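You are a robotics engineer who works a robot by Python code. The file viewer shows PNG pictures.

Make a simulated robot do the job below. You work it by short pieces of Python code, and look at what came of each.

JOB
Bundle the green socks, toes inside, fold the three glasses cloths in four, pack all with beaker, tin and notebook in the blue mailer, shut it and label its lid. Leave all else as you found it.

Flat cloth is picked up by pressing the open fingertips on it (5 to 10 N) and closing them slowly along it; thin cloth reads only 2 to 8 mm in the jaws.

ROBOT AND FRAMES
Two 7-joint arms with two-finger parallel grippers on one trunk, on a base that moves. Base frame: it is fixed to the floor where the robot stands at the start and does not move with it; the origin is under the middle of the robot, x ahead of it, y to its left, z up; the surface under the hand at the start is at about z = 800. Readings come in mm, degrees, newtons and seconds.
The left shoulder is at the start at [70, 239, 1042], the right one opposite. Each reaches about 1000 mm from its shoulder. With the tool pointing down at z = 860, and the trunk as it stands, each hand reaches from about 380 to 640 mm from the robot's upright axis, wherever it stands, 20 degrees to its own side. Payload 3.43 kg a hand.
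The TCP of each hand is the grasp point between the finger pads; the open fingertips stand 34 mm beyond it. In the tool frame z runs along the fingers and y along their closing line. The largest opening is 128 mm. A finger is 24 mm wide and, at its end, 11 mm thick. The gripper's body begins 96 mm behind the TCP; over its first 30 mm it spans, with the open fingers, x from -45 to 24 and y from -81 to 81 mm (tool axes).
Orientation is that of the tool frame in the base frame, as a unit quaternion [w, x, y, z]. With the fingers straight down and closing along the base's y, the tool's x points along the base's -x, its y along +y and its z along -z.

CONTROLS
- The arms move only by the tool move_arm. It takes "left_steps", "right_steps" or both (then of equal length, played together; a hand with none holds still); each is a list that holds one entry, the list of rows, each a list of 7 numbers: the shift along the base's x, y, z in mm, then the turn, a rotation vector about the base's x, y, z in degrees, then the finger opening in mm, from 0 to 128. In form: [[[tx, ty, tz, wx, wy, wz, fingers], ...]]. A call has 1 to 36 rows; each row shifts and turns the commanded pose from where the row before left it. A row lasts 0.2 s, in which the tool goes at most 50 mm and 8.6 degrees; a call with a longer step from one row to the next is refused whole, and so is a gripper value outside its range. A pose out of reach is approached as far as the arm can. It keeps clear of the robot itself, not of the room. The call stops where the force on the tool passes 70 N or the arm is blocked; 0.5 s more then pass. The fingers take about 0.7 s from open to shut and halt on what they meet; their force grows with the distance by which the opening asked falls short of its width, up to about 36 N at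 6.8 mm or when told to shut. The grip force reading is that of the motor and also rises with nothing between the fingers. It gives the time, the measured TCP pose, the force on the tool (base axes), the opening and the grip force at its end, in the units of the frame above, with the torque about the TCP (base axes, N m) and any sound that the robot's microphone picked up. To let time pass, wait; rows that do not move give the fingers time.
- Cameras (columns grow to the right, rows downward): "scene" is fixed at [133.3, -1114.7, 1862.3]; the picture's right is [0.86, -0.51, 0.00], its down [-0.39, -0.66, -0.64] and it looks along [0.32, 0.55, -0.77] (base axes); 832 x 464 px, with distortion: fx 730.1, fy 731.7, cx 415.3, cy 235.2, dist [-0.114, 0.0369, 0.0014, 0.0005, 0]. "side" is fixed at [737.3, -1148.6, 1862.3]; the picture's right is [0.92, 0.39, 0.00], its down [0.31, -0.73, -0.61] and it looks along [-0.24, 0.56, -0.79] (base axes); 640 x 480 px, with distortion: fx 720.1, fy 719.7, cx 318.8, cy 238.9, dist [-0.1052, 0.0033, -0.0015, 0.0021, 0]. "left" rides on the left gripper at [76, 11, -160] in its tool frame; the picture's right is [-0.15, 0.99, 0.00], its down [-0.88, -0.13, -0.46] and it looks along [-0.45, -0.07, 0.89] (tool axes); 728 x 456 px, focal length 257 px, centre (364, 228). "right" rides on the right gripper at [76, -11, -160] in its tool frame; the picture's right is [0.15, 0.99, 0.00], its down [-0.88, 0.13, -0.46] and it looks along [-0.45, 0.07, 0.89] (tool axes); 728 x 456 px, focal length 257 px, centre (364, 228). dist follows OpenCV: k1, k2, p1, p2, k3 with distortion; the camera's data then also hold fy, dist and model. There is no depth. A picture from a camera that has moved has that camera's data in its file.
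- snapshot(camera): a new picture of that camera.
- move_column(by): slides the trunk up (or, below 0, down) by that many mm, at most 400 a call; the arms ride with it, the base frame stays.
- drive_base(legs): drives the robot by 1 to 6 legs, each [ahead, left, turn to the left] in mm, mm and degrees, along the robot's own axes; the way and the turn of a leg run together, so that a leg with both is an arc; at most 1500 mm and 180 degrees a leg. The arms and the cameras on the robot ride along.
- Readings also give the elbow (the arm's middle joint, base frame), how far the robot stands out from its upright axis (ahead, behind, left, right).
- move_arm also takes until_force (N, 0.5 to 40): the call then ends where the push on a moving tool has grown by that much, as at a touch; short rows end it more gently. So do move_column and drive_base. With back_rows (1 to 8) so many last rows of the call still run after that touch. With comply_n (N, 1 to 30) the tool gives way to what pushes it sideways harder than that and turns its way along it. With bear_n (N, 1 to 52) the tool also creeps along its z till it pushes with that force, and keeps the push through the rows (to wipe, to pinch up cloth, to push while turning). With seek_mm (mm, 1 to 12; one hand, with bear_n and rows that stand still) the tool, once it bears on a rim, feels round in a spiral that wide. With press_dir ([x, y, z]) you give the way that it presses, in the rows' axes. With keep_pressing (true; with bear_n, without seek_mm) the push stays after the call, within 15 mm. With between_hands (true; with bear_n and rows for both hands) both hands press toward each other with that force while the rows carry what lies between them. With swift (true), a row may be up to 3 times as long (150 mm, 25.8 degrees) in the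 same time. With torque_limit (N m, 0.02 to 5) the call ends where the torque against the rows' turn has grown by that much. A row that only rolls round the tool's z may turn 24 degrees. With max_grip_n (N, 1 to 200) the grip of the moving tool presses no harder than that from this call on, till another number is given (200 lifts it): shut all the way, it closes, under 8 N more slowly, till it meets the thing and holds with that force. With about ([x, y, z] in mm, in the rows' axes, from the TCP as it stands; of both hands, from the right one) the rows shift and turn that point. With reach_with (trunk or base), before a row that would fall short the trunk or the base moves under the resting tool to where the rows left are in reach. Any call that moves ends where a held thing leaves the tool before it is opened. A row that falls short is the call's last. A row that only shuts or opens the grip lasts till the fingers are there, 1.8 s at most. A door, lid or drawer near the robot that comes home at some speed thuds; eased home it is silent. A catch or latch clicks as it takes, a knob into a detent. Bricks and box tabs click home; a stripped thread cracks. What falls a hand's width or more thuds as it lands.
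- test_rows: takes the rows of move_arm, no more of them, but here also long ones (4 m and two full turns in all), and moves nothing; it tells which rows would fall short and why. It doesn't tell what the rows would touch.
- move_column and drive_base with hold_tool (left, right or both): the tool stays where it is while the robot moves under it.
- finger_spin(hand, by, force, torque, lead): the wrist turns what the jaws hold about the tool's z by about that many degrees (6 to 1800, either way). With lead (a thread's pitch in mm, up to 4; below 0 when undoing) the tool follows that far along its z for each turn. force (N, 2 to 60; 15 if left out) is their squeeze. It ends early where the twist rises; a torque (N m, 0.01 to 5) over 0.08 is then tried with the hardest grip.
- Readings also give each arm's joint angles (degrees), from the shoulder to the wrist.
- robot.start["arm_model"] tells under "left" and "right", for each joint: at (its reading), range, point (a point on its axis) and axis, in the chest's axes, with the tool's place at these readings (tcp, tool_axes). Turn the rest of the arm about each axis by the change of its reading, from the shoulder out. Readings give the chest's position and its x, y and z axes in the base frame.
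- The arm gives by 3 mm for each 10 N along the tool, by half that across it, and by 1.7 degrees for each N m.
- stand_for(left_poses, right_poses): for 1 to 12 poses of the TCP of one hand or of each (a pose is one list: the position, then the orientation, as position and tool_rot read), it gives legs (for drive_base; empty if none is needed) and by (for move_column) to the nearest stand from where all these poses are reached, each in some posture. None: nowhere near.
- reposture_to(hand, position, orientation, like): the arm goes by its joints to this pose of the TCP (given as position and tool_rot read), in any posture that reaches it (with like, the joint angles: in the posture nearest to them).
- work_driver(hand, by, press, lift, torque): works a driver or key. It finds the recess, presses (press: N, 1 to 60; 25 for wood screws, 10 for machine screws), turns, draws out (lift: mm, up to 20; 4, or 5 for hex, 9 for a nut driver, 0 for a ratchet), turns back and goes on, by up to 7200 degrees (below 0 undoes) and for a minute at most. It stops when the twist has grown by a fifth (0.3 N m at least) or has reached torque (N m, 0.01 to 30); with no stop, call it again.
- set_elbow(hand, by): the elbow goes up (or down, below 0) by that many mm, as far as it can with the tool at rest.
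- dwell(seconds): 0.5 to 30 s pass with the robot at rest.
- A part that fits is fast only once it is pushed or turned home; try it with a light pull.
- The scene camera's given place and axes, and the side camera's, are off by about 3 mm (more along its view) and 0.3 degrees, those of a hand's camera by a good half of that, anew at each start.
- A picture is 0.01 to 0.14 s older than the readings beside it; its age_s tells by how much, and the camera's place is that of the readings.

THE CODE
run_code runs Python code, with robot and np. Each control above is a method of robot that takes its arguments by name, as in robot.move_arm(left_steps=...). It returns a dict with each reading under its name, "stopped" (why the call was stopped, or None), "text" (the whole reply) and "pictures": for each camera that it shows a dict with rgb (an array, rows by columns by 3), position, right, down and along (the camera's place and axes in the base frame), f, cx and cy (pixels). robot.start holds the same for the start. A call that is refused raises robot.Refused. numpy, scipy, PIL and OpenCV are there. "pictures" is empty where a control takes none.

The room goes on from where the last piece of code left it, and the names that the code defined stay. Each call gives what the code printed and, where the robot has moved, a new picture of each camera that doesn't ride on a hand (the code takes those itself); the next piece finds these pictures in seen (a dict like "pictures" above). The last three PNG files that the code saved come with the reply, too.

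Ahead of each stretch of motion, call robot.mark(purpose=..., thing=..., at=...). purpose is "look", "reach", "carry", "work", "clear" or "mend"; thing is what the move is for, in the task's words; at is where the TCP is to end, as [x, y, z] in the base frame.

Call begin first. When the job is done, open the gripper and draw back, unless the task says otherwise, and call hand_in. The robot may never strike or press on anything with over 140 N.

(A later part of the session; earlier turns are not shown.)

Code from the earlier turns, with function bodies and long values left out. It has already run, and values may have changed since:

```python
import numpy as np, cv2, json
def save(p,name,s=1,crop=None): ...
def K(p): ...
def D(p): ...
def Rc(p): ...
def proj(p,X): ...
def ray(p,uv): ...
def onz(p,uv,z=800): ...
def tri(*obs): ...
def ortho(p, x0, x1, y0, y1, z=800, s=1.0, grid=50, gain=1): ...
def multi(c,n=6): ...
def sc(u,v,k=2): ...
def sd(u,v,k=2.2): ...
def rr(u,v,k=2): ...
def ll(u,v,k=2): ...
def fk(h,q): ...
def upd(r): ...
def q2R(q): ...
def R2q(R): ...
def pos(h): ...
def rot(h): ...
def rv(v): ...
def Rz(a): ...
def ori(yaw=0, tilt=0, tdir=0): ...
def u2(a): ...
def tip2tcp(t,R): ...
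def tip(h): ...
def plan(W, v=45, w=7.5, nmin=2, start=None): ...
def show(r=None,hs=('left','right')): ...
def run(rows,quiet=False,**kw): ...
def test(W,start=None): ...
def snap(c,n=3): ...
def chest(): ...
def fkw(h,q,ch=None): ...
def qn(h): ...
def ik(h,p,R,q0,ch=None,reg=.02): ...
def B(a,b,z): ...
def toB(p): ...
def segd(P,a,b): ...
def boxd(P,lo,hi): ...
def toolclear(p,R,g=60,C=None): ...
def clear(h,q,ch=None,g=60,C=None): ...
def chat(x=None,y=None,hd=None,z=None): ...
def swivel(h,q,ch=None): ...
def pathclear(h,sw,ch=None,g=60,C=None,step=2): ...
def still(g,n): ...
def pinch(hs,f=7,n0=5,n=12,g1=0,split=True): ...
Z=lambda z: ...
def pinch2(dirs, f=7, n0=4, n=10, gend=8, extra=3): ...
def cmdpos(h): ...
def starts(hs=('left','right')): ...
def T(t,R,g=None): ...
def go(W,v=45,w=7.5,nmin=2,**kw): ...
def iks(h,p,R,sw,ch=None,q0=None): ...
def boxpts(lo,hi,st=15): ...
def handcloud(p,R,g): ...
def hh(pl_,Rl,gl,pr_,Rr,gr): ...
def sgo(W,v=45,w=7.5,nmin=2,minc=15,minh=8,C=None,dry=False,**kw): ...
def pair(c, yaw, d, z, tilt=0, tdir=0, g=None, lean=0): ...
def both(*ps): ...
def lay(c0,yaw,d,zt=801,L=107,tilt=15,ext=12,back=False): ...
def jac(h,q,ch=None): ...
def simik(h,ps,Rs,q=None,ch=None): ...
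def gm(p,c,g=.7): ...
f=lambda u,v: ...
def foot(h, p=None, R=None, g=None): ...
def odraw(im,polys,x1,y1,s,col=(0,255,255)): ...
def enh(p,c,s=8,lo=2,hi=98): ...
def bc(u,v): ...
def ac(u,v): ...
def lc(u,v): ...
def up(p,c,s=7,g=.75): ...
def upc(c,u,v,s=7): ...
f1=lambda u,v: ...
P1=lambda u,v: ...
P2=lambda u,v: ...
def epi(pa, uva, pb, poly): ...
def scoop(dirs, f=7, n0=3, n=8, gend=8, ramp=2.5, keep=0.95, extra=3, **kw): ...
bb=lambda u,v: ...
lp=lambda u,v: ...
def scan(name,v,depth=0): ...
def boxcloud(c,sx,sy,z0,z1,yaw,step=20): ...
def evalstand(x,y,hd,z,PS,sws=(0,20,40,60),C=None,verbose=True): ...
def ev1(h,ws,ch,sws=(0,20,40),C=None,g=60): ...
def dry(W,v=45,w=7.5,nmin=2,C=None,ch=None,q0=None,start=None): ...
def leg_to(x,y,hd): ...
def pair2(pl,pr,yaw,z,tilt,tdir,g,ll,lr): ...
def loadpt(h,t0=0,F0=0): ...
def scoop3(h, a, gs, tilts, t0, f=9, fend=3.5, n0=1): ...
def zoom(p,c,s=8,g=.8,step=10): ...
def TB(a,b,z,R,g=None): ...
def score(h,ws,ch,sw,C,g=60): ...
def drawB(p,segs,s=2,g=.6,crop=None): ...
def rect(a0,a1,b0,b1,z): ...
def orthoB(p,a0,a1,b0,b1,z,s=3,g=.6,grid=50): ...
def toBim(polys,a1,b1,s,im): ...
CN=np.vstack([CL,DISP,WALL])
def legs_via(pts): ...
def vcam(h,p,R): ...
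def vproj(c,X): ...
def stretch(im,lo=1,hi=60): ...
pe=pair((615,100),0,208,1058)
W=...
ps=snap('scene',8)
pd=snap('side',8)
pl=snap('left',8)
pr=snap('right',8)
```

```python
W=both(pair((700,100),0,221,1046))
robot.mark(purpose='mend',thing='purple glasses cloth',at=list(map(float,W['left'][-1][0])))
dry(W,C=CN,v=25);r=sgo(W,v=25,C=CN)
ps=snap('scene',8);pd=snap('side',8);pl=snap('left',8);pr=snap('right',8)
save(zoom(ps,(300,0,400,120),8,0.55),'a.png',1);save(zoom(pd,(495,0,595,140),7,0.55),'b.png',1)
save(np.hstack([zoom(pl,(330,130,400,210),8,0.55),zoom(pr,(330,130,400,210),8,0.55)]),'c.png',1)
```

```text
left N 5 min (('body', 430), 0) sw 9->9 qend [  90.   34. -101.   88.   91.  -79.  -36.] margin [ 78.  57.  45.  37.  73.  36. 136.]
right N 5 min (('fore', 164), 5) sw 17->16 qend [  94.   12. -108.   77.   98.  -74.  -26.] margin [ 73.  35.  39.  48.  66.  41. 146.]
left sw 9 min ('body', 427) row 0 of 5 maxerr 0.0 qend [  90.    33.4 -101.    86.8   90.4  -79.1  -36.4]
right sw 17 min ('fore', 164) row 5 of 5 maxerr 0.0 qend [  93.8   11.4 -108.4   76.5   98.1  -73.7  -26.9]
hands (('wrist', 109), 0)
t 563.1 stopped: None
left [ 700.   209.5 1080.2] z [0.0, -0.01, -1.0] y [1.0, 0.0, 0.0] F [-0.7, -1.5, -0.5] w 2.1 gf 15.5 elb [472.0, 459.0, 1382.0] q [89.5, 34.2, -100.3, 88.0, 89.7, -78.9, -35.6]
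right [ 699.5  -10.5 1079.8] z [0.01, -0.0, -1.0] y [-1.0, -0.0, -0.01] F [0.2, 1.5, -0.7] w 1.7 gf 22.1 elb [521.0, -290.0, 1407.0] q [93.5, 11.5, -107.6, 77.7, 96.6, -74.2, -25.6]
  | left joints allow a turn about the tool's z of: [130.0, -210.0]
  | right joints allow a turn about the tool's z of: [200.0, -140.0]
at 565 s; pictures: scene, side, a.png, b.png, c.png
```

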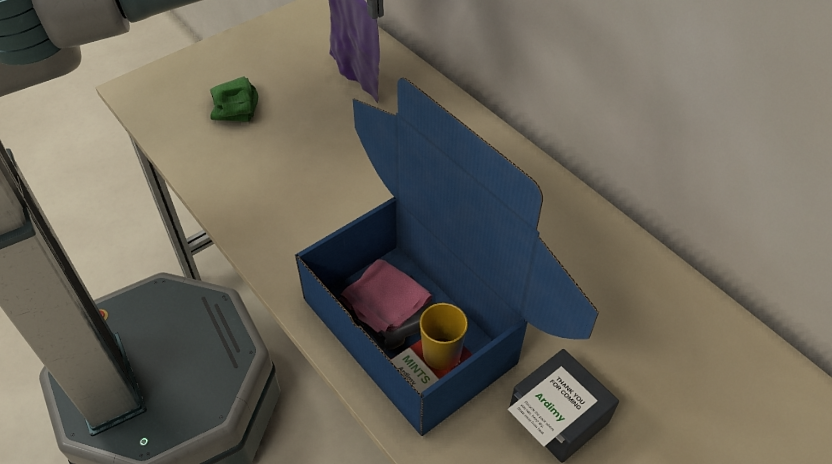

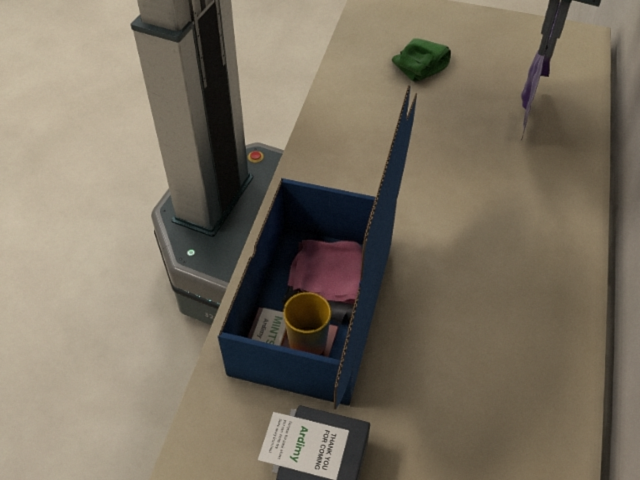

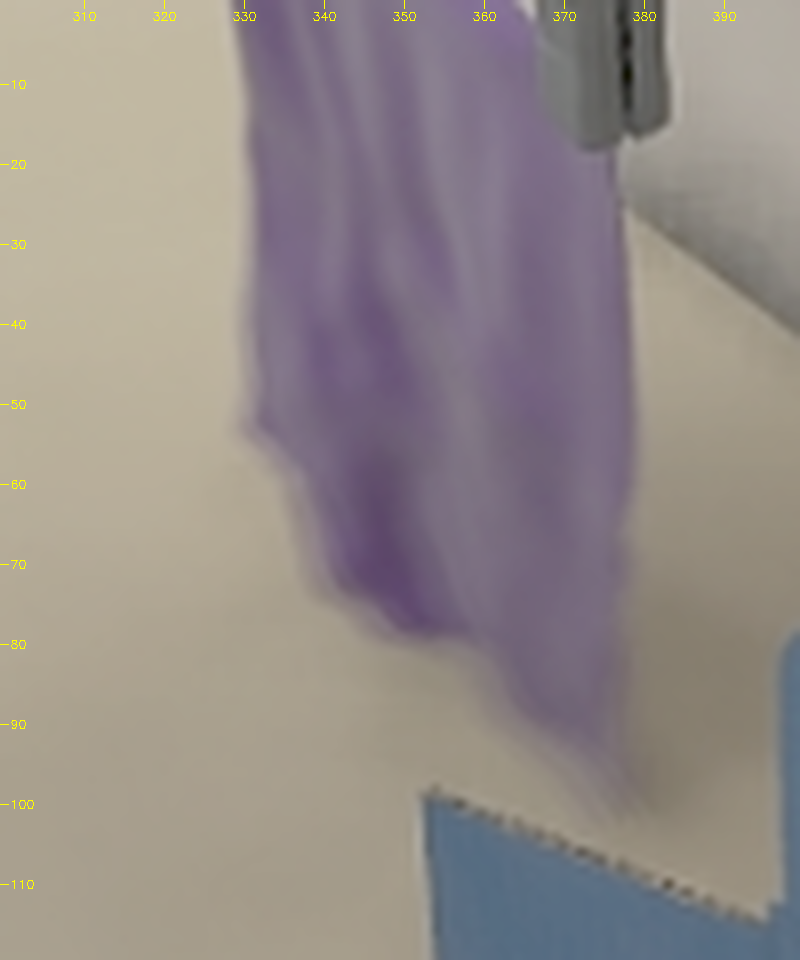

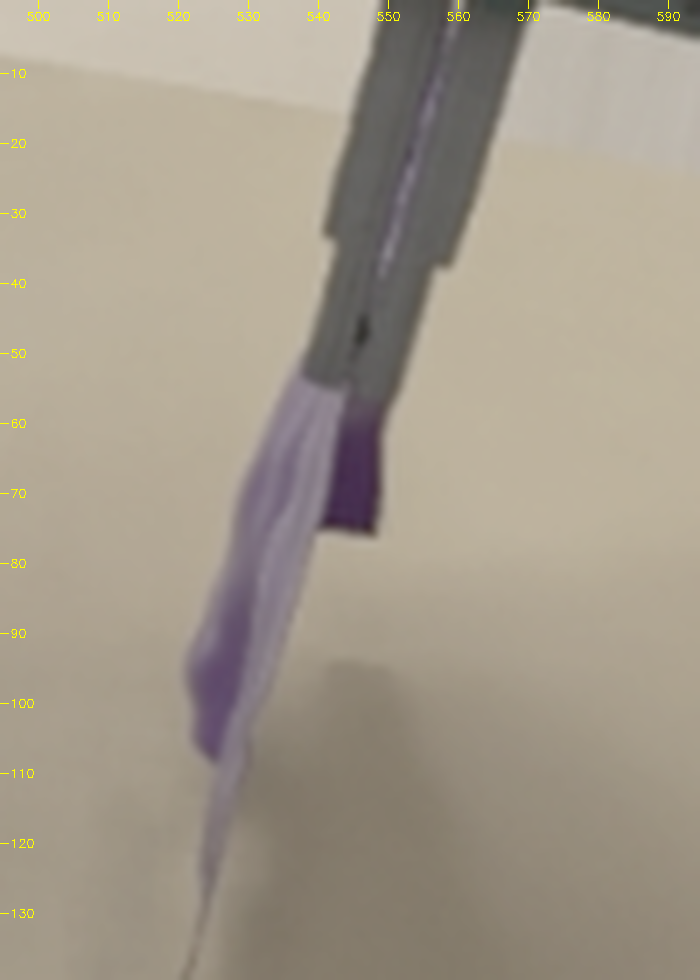

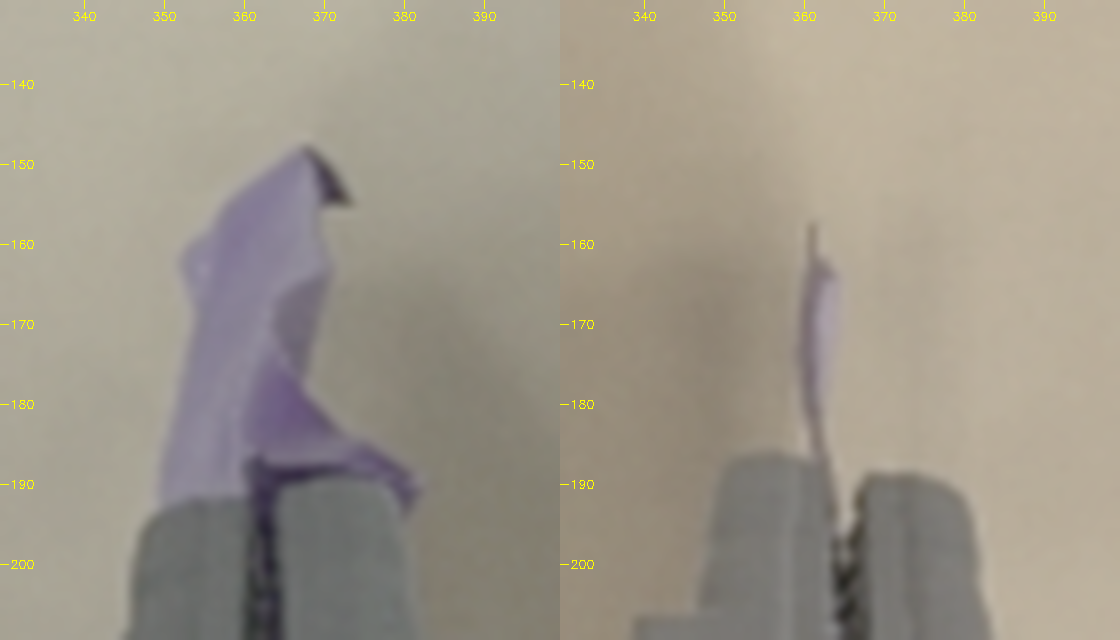

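```python
W=both(pair((676,100),0,219,1018),pair((622,100),0,219,972),pair((566,100),0,219,922))
robot.mark(purpose='work',thing='purple glasses cloth',at=list(map(float,W['left'][-1][0])))
dry(W,C=CN,v=22);r=sgo(W,v=22,C=CN)
pl=snap('left',6);pr=snap('right',6)
save(ortho(pl,520,740,60,260,802,4,20,1.6),'a.png',1);save(ortho(pr,520,740,-60,140,802,4,20,1.6),'b.png',1)
ps=snap('scene',4);save(zoom(ps,(270,10,400,130),7,0.55),'c.png',1)
```

```text
left N 10 min (('body', 419), 6) sw 8->11 qend [  79.   40. -107.  109.   74.  -70.  -17.] margin [ 80.  57.  40.  35.  74.  36. 136.]
right N 10 min (('fore', 96), 10) sw 16->18 qend [  86.   14. -116.   99.   81.  -64.   -2.] margin [ 76.  34.  31.  45.  67.  41. 146.]
left sw 8 min ('body', 417) row 8 of 10 maxerr 0.0 qend [  76.4   40.7 -103.1  108.4   72.4  -73.   -18.1]
right sw 16 min ('fore', 88) row 10 of 10 maxerr 0.0 qend [  84.5   14.7 -114.3   98.6   80.   -65.5   -3.1]
hands (('wrist', 119), 2)
t 567.6 stopped: None
left [566.2 209.7 956.2] z [-0.0, -0.0, -1.0] y [1.0, 0.01, -0.0] F [0.1, -0.7, 0.1] w 2.1 gf 15.3 elb [439.0, 499.0, 1320.0] q [79.7, 40.4, -107.7, 108.7, 73.8, -69.7, -17.0]
right [566.   -9.6 956.2] z [-0.0, -0.0, -1.0] y [-1.0, -0.0, 0.0] F [0.8, 1.4, -0.4] w 1.7 gf 21.8 elb [517.0, -308.0, 1349.0] q [86.1, 13.8, -116.5, 98.9, 81.1, -63.7, -2.3]
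  | left joints allow a turn about the tool's z of: [160.0, -200.0]
  | right joints allow a turn about the tool's z of: [180.0, -170.0]
at 568 s; pictures: scene, side, a.png, b.png, c.png
```

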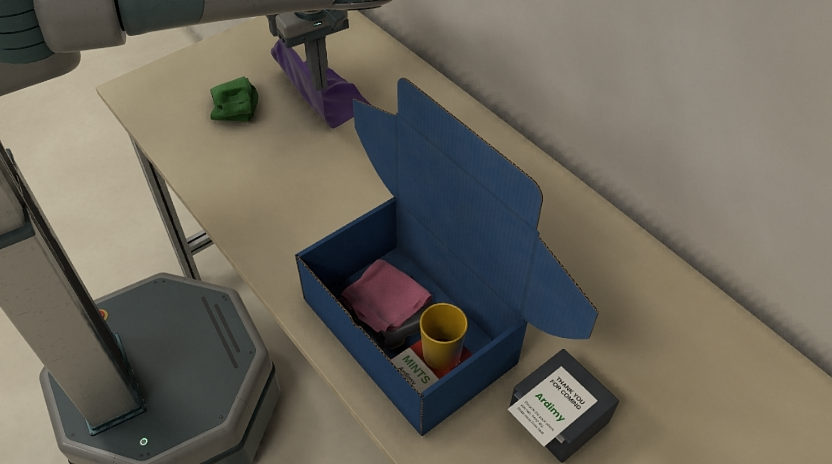

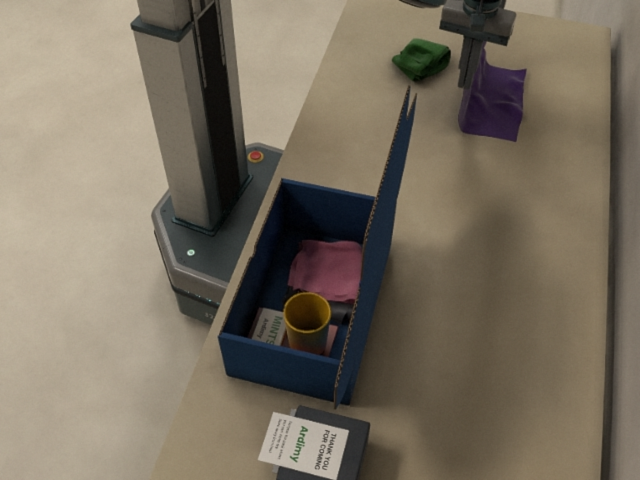

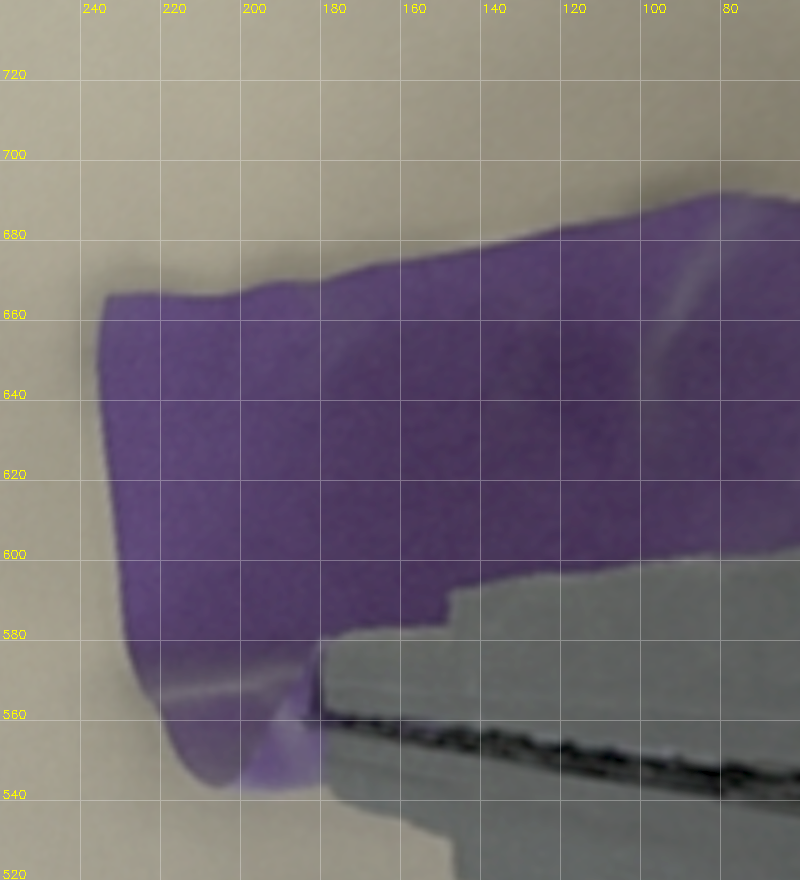

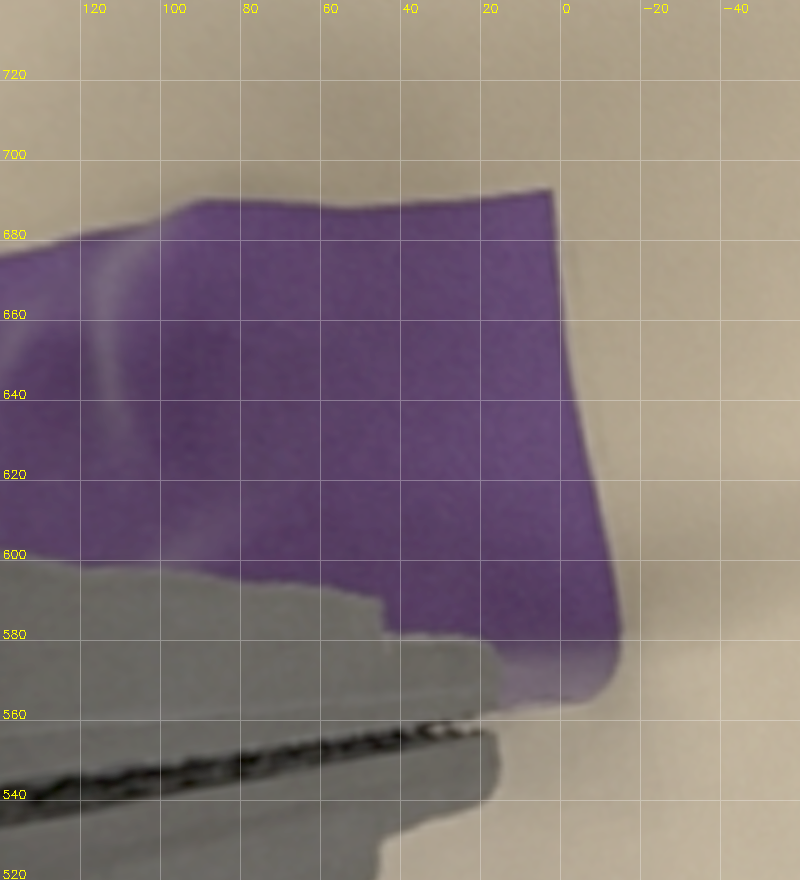

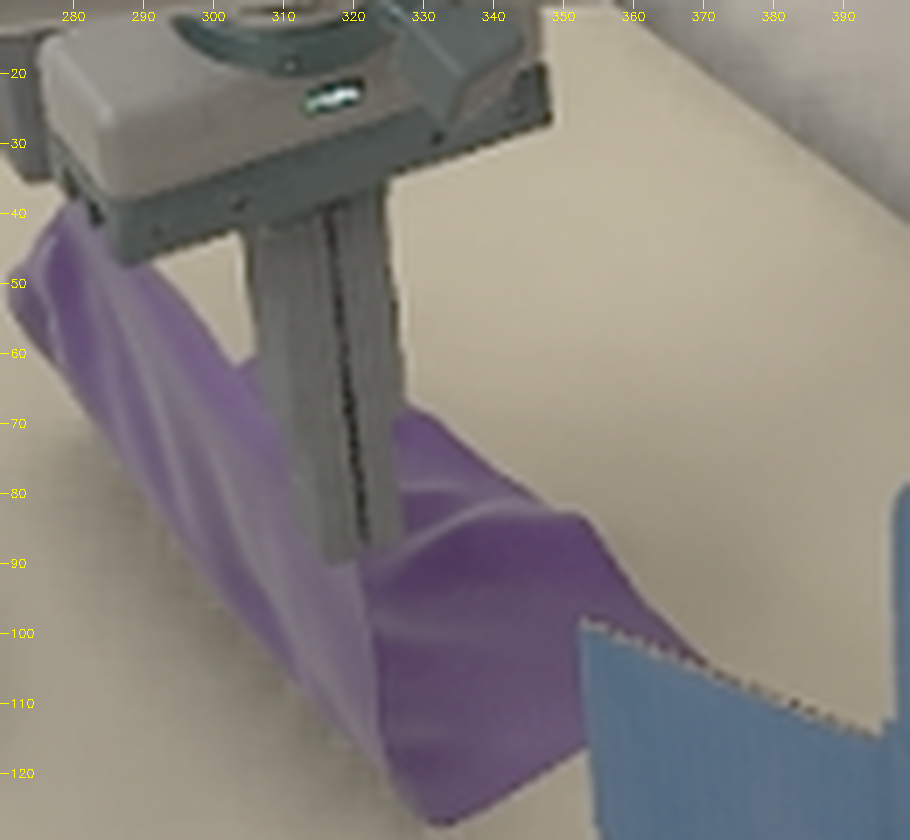

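```python
W=both(pair((600,106),2,218,905,3,182),pair((638,112),4.5,217,868,9,184),pair((660,115.5),6,216,816,15,186))
robot.mark(purpose='work',thing='purple glasses cloth',at=list(map(float,W['left'][-1][0])))
dry(W,C=CN,v=20);r=sgo(W,v=20,C=CN)
pl=snap('left',6);pr=snap('right',6)
save(odraw(ortho(pl,520,740,60,260,802,4,20,1.6),foot('left'),740,260,4),'a.png',1);save(odraw(ortho(pr,520,740,-60,140,802,4,20,1.6),foot('right'),740,140,4),'b.png',1)
ps=snap('scene',4);save(zoom(ps,(270,30,400,150),7,0.55),'c.png',1)
```

```text
left N 10 min (('body', 419), 0) sw 12->12 qend [  70.   25. -104.   62.   95.  -72.  -47.] margin [ 90.  48.  39.  35.  69.  43. 125.]
right N 10 min (('upper', 89), 5) sw 19->12 qend [  69.   -6. -110.   32.  102.  -75.  -58.] margin [ 84.  17.  30.  30.  62.  40. 114.]
left sw 12 min ('body', 417) row 0 of 10 maxerr 0.0 qend [  69.2   24.9 -103.7   61.4   94.3  -72.4  -47.5]
right sw 19 min ('fore', 95) row 4 of 10 maxerr 0.0 qend [  70.1   -7.4 -116.2   30.2  108.8  -73.9  -60.1]
hands (('wrist', 116), 8)
t 571.2 stopped: None
left [657.4 224.  848.4] z [-0.26, -0.02, -0.97] y [0.96, 0.1, -0.26] F [-1.1, -1.0, -0.3] w 2.1 gf 15.2 elb [472.0, 400.0, 1245.0] q [69.7, 25.4, -104.3, 62.7, 94.3, -72.0, -47.1]
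right [679.3   8.7 848.9] z [-0.25, -0.03, -0.97] y [-0.96, -0.1, 0.25] F [0.4, 0.8, 0.1] w 1.7 gf 22.5 elb [488.0, -165.0, 1230.0] q [69.1, -5.2, -108.5, 34.3, 100.0, -75.6, -56.6]
  | left joints allow a turn about the tool's z of: [120.0, -220.0]
  | right joints allow a turn about the tool's z of: [230.0, -110.0]
at 571 s; pictures: scene, side, a.png, b.png, c.png
```

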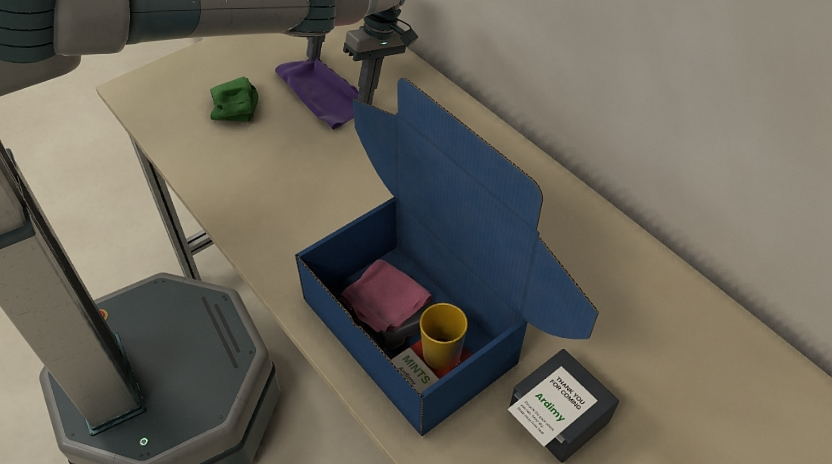

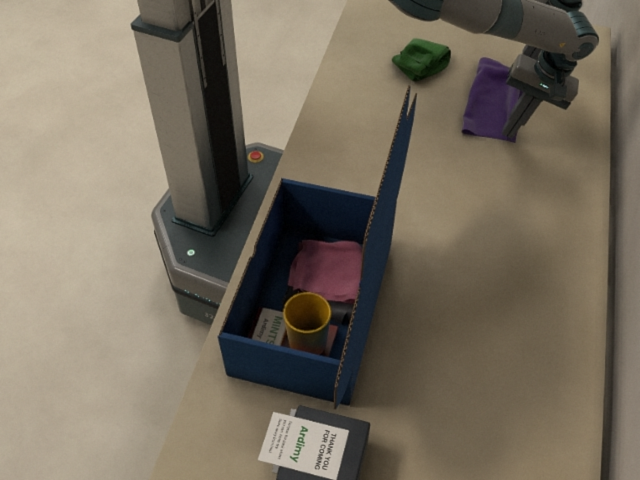

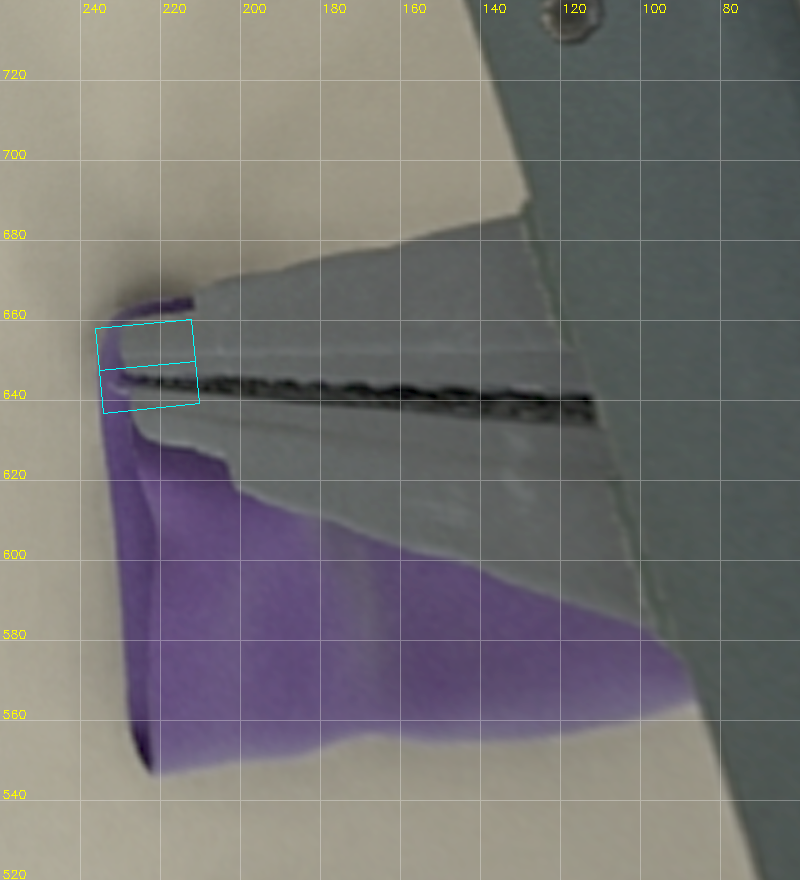

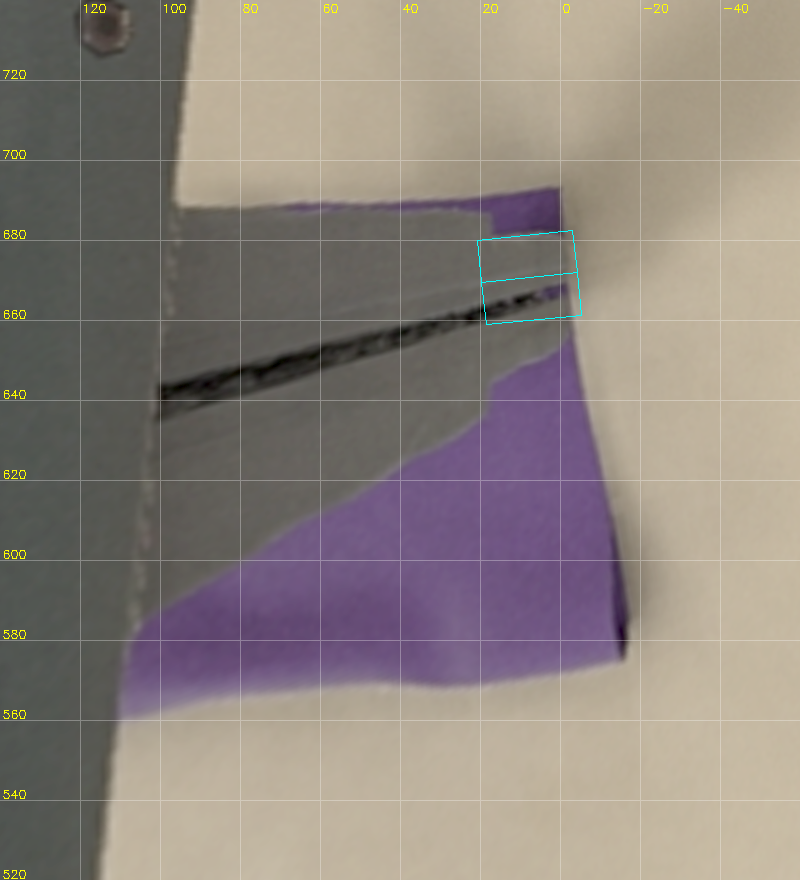

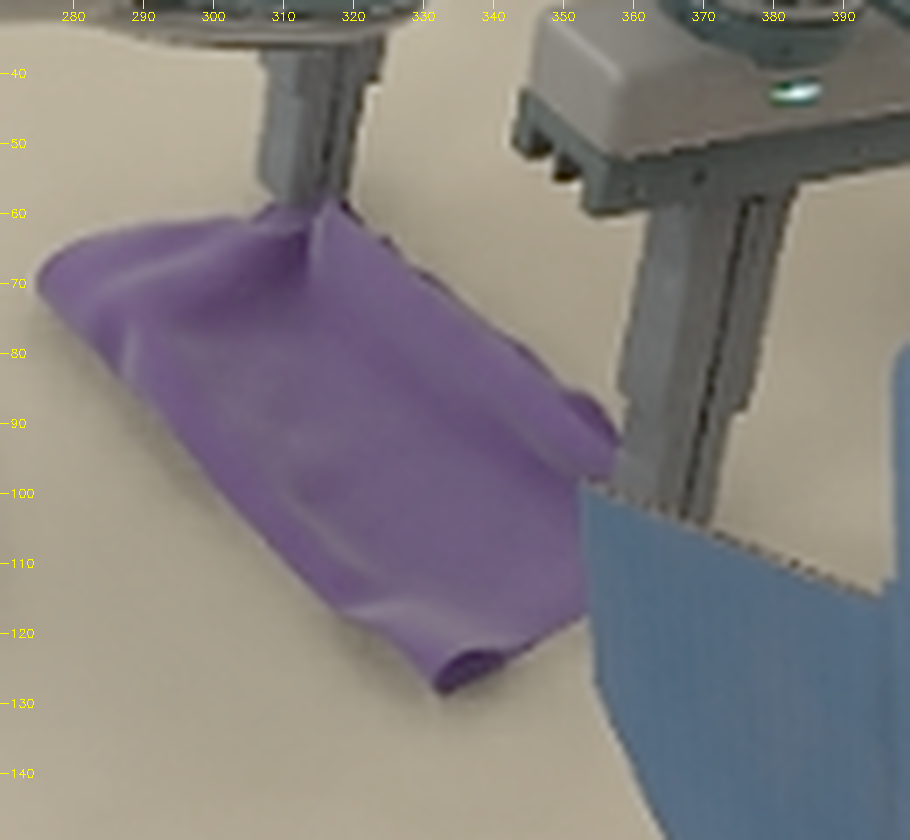

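```python
e=u2(6)[:2];c=np.array([660,115.5])
robot.mark(purpose='clear',thing='purple glasses cloth',at=[660,200,940])
r=run(plan(both(pair(c+e*13,6,216,817,13,186,26)),v=5,w=2,nmin=4,start=starts()),quiet=True)
p1=pair(c+e*20,6,216,850,6,186,27)
W={'left':[p1[0],T((668,215,900),ori(-125),27)],'right':[p1[1],T((630,5,900),ori(55),27)]}
dry(W,C=CN,v=35);r=sgo(W,v=35,C=CN)
pl=snap('left',6);pr=snap('right',6)
save(ortho(pl,520,720,-40,260,803,3.4,20,1.6),'a.png',1);save(ortho(pr,520,720,-40,260,803,3.4,20,1.6),'b.png',1)
ps=snap('scene',4);pd=snap('side',4);save(np.hstack([zoom(ps,(265,40,385,145),5,0.55),zoom(pd,(445,45,545,150),5,0.55)]),'c.png',1)
```

```text
left N 8 min (('body', 425), 8) sw 12->13 qend [  79.   33. -107.   86.   82.  -67.  -68.] margin [ 91.  48.  40.  58.  71.  44. 104.]
right N 8 min (('upper', 89), 5) sw 10->16 qend [  82.   10. -114.   83.   85.  -64.   20.] margin [ 88.  16.  33.  29.  65.  40. 113.]
left sw 12 min ('body', 424) row 8 of 8 maxerr 0.0 qend [  78.2   32.9 -105.7   85.7   80.9  -67.5  -68.7]
right sw 10 min ('fore', 68) row 8 of 8 maxerr 0.0 qend [  78.6   11.5 -107.9   82.6   80.8  -68.7   19.3]
hands (('wrist', 96), 8)
t 574.8 stopped: None
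left [668.  214.5 934.4] z [0.0, 0.0, -1.0] y [0.82, -0.57, 0.0] F [-0.5, -0.1, 0.1] w 26.0 gf 0.2 elb [467.0, 453.0, 1310.0] q [79.1, 33.2, -106.8, 86.7, 81.1, -66.8, -67.6]
right [629.2   4.6 934.7] z [0.0, 0.01, -1.0] y [-0.82, 0.57, 0.0] F [0.8, 0.6, -0.9] w 25.6 gf 0.0 elb [520.0, -277.0, 1335.0] q [84.5, 9.5, -117.0, 83.8, 86.7, -61.3, 21.3]
  | left joints allow a turn about the tool's z of: [100.0, -240.0]
  | right joints allow a turn about the tool's z of: [150.0, -190.0]
at 575 s; pictures: scene, side, a.png, b.png, c.png
```

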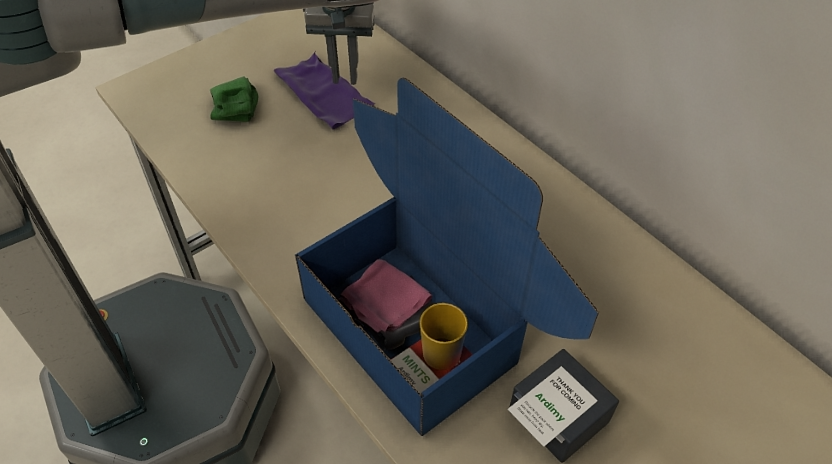

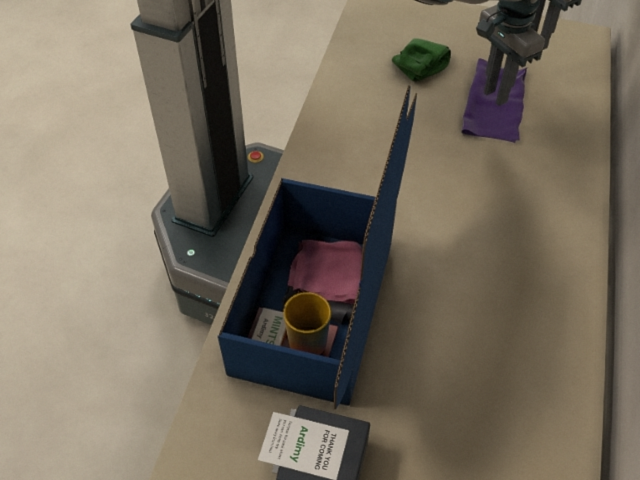

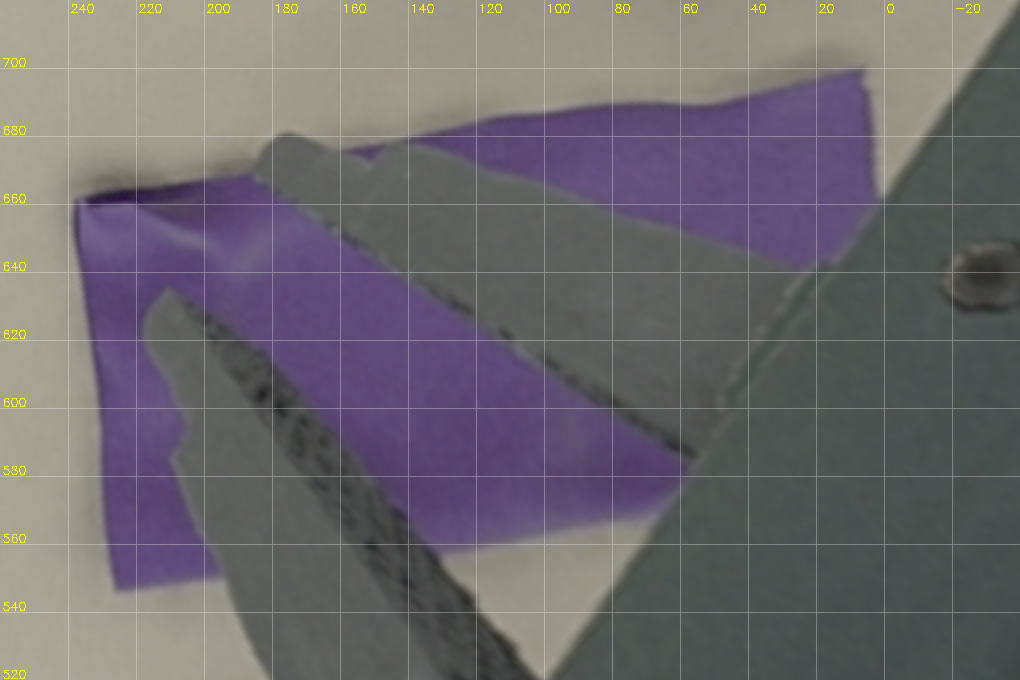

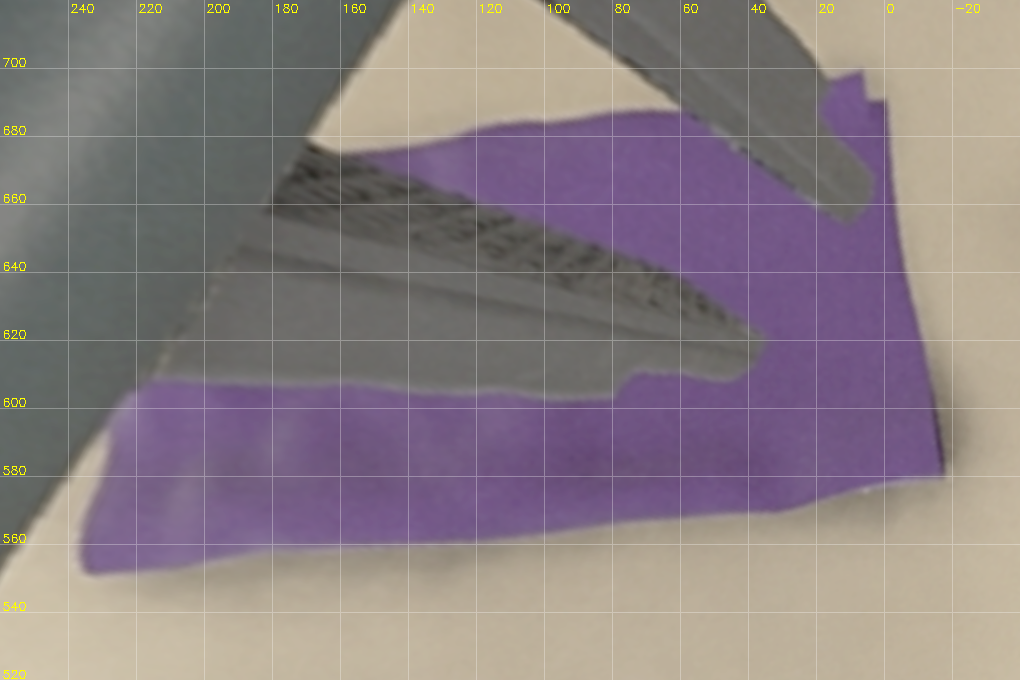

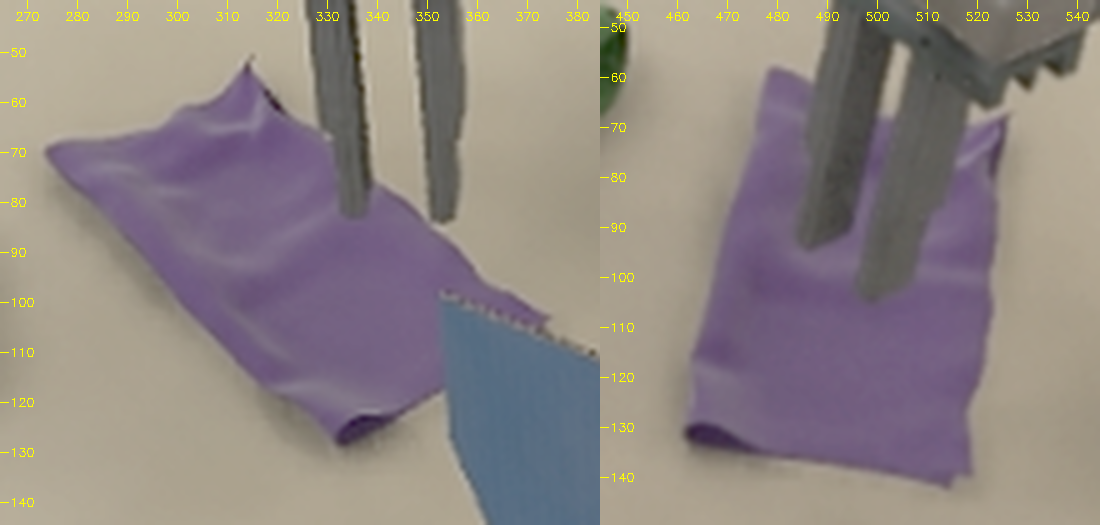

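```python
uf=u2(97.5)[:2]
Pl=np.array([679,-1.5])+9*uf;Pr=np.array([588,-15])+8*uf
def P2(dz,s=0,tilt=2.4,g=30,tdir=97.5): return pair2(Pl+uf*s,Pr+uf*s,-82.5,801+dz,tilt,tdir,g,1,7)
a=P2(30);b=P2(5)
W={'left':[T((700,110,880),ori(-160),29),a[0]],'right':[T((590,-8,870),ori(18,4,7.5),29),a[1]]}
print(hh(*b[0],*b[1]))
dry(W,C=CN,v=35);sgo(W,v=35,C=CN,dry=True,minh=5)
```

```text
('body', 15)
left N 10 min (('body', 204), 10) sw 13->10 qend [  73.    4. -109.   61.   83.  -67. -111.] margin [91. 27. 38. 57. 80. 48. 61.]
right N 10 min (('fore', 44), 10) sw 20->17 qend [  77.   14. -119.   93.   66.  -56.   84.] margin [86. 32. 28. 50. 77. 54. 88.]
left sw 13 min ('body', 205) row 10 of 10 maxerr 0.0 qend [  73.6    3.3 -111.4   59.7   86.   -65.5 -111.7]
right sw 20 min ('fore', 53) row 10 of 10 maxerr 0.0 qend [  78.3   12.8 -121.4   92.4   66.8  -53.9   84.3]
hands (('body', 15), 10)
at 575 s; pictures: scene, side
```

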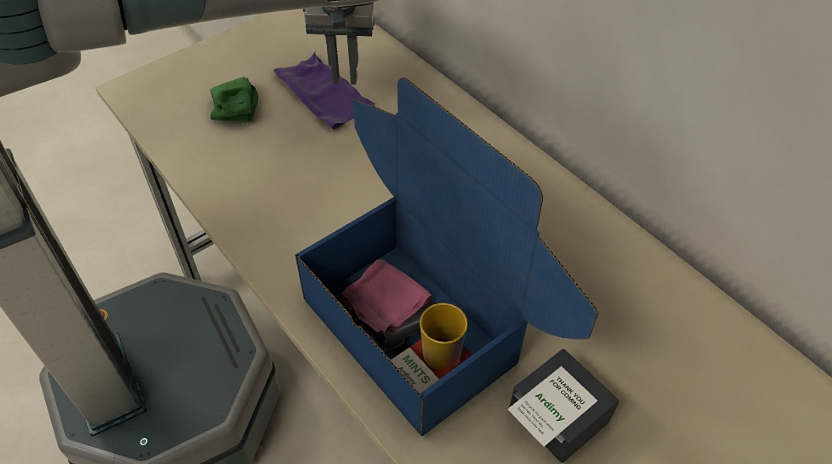

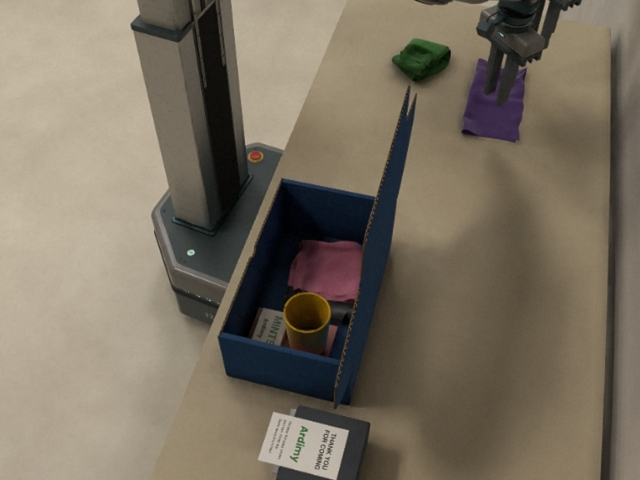

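```python
robot.mark(purpose='reach',thing='purple glasses cloth',at=list(map(float,b[0][0])))
r=sgo(W,v=35,C=CN,minh=5)
pl=snap('left',6);pr=snap('right',6)
fb=foot('left',b[0][0],b[0][1],30)+foot('right',b[1][0],b[1][1],30)
save(odraw(ortho(pl,540,720,-50,110,802,5,20,1.6),fb,720,110,5),'a.png',1);save(odraw(ortho(pr,540,720,-50,110,802,5,20,1.6),fb,720,110,5),'b.png',1)
```

```text
left sw 13 min ('body', 205) row 10 of 10 maxerr 0.0 qend [  73.6    3.3 -111.4   59.7   86.   -65.5 -111.7]
right sw 20 min ('fore', 53) row 10 of 10 maxerr 0.0 qend [  78.3   12.8 -121.4   92.4   66.8  -53.9   84.3]
hands (('body', 15), 10)
t 577.9 stopped: None
left [678.1   6.3 864.3] z [-0.02, 0.04, -1.0] y [0.13, -0.99, -0.04] F [-0.6, 0.5, 0.1] w 29.0 gf 0.1 elb [505.0, 247.0, 1252.0] q [72.6, 4.4, -108.7, 61.1, 83.4, -66.8, -111.3]
right [584.4  -9.3 864.4] z [0.11, 0.06, -0.99] y [-0.13, 0.99, 0.04] F [0.3, 0.2, -1.0] w 28.6 gf 0.1 elb [504.0, -306.0, 1279.0] q [76.8, 13.4, -118.7, 92.5, 65.7, -56.4, 83.2]
  | left joints allow a turn about the tool's z of: [60.0, -170.0]
  | right joints allow a turn about the tool's z of: [150.0, -140.0]
at 578 s; pictures: scene, side, a.png, b.png
```

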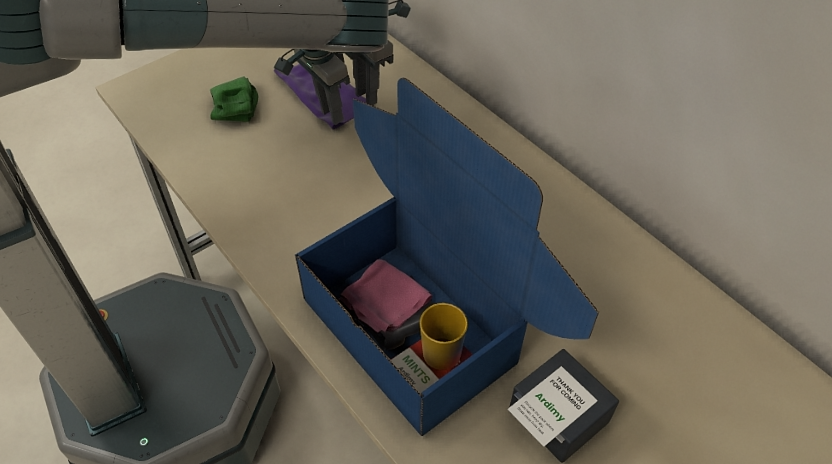

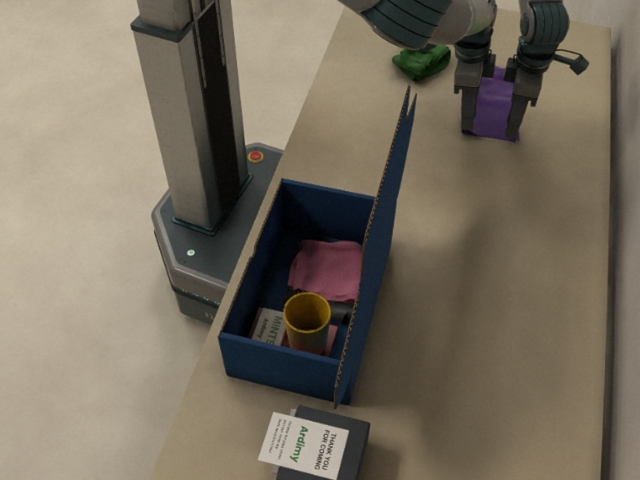

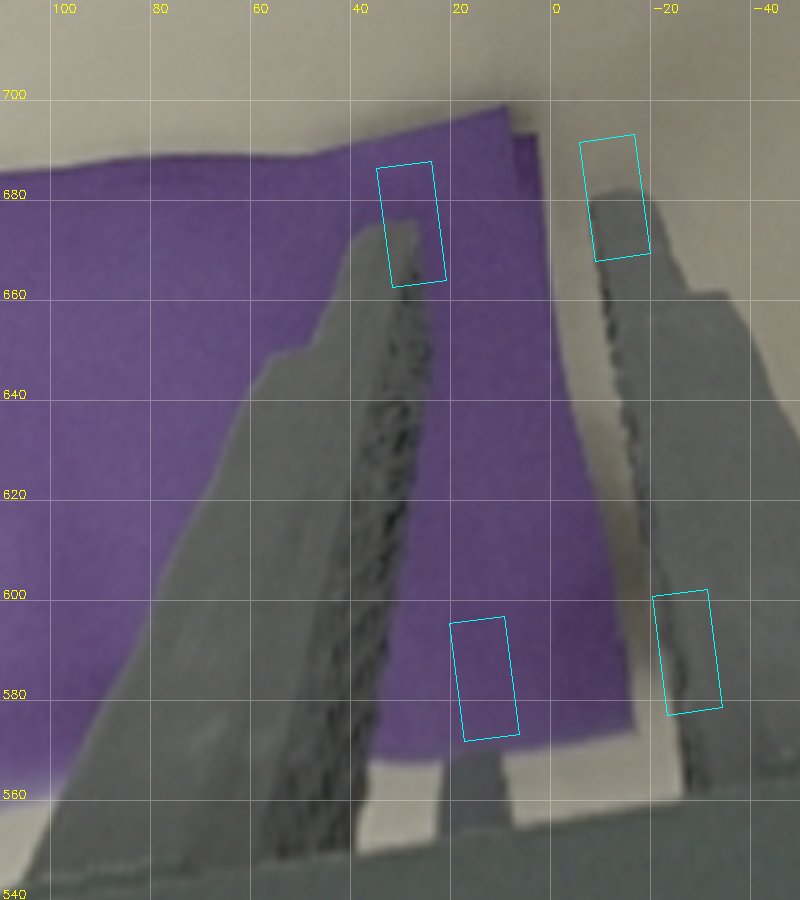

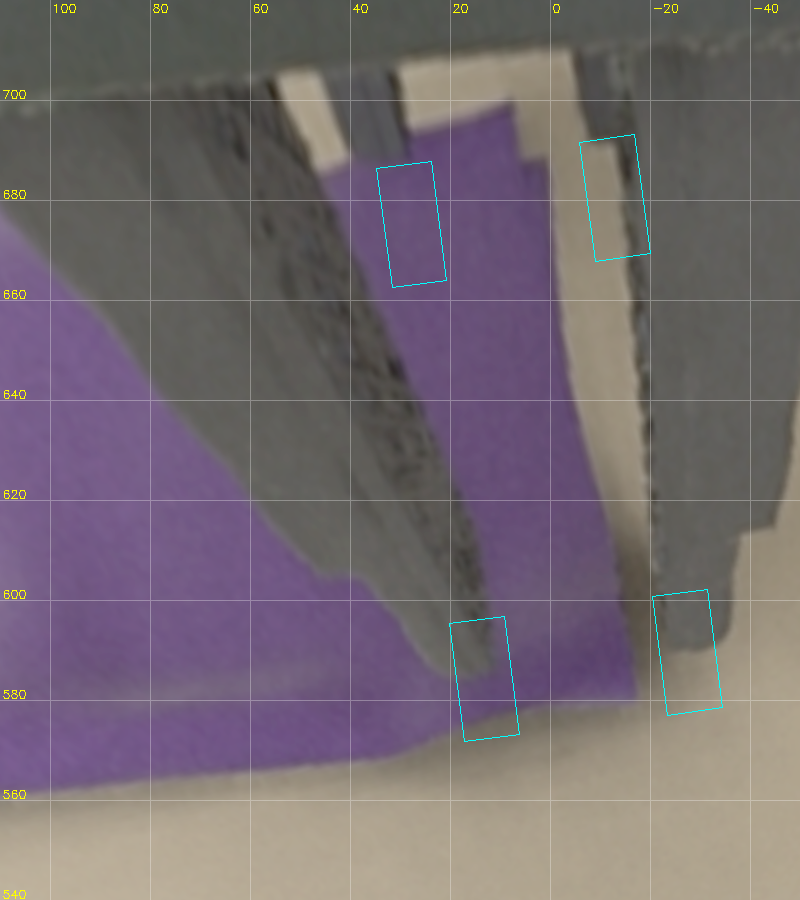

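```python
Pl=Pl+[1.5,2.5];Pr=Pr+[2,1.5]
b=P2(4,g=29)
r=sgo(both(b),v=14,C=CN,minh=5,quiet=True)
gs=[27,24,21,18,15,12];ts=[2.5,2.8,3.2,3.6,4.1,4.6]
r=run({h:scoop3(h,97.5,gs,ts,2.4,n0=4) for h in('left','right')},bear_n=9,quiet=True)
r=run({h:scoop3(h,97.5,[8,4,0,0],[4.8,4.8,4.8,4.8],4.6,n0=0) for h in('left','right')},bear_n=2.5)
print(tip('left'),tip('right'))
pl=snap('left',4);pr=snap('right',4)
save(np.hstack([zoom(pl,(310,150,420,270),5,0.55),zoom(pr,(310,150,420,270),5,0.55)]),'c.png',1)
```

```text
left sw 10 min ('body', 205) row 0 of 3 maxerr 0.0 qend [  70.     2.6 -109.3   55.4   83.5  -65.2 -114.3]
right sw 17 min ('fore', 37) row 3 of 3 maxerr 0.0 qend [  74.2   12.4 -119.4   88.6   64.8  -54.3   82. ]
hands (('body', 13), 0)
t 583.0 stopped: None
left [679.6  17.5 835.9] z [-0.03, 0.07, -1.0] y [0.13, -0.99, -0.07] F [-1.4, -0.9, 2.8] w 1.7 gf 15.1 elb [497.0, 238.0, 1233.0] q [69.7, 3.2, -108.8, 56.0, 82.0, -66.5, -113.9]
right [585.4   2.4 835.3] z [0.11, 0.07, -0.99] y [-0.13, 0.99, 0.05] F [1.4, -1.0, 1.8] w 1.7 gf 21.9 elb [499.0, -292.0, 1256.0] q [73.5, 11.5, -118.7, 87.6, 64.8, -54.3, 82.2]
  | left joints allow a turn about the tool's z of: [50.0, -160.0]
  | right joints allow a turn about the tool's z of: [150.0, -140.0]
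[678.7  19.8 802. ] [589.2   4.7 801.6]
at 583 s; pictures: scene, side, c.png
```

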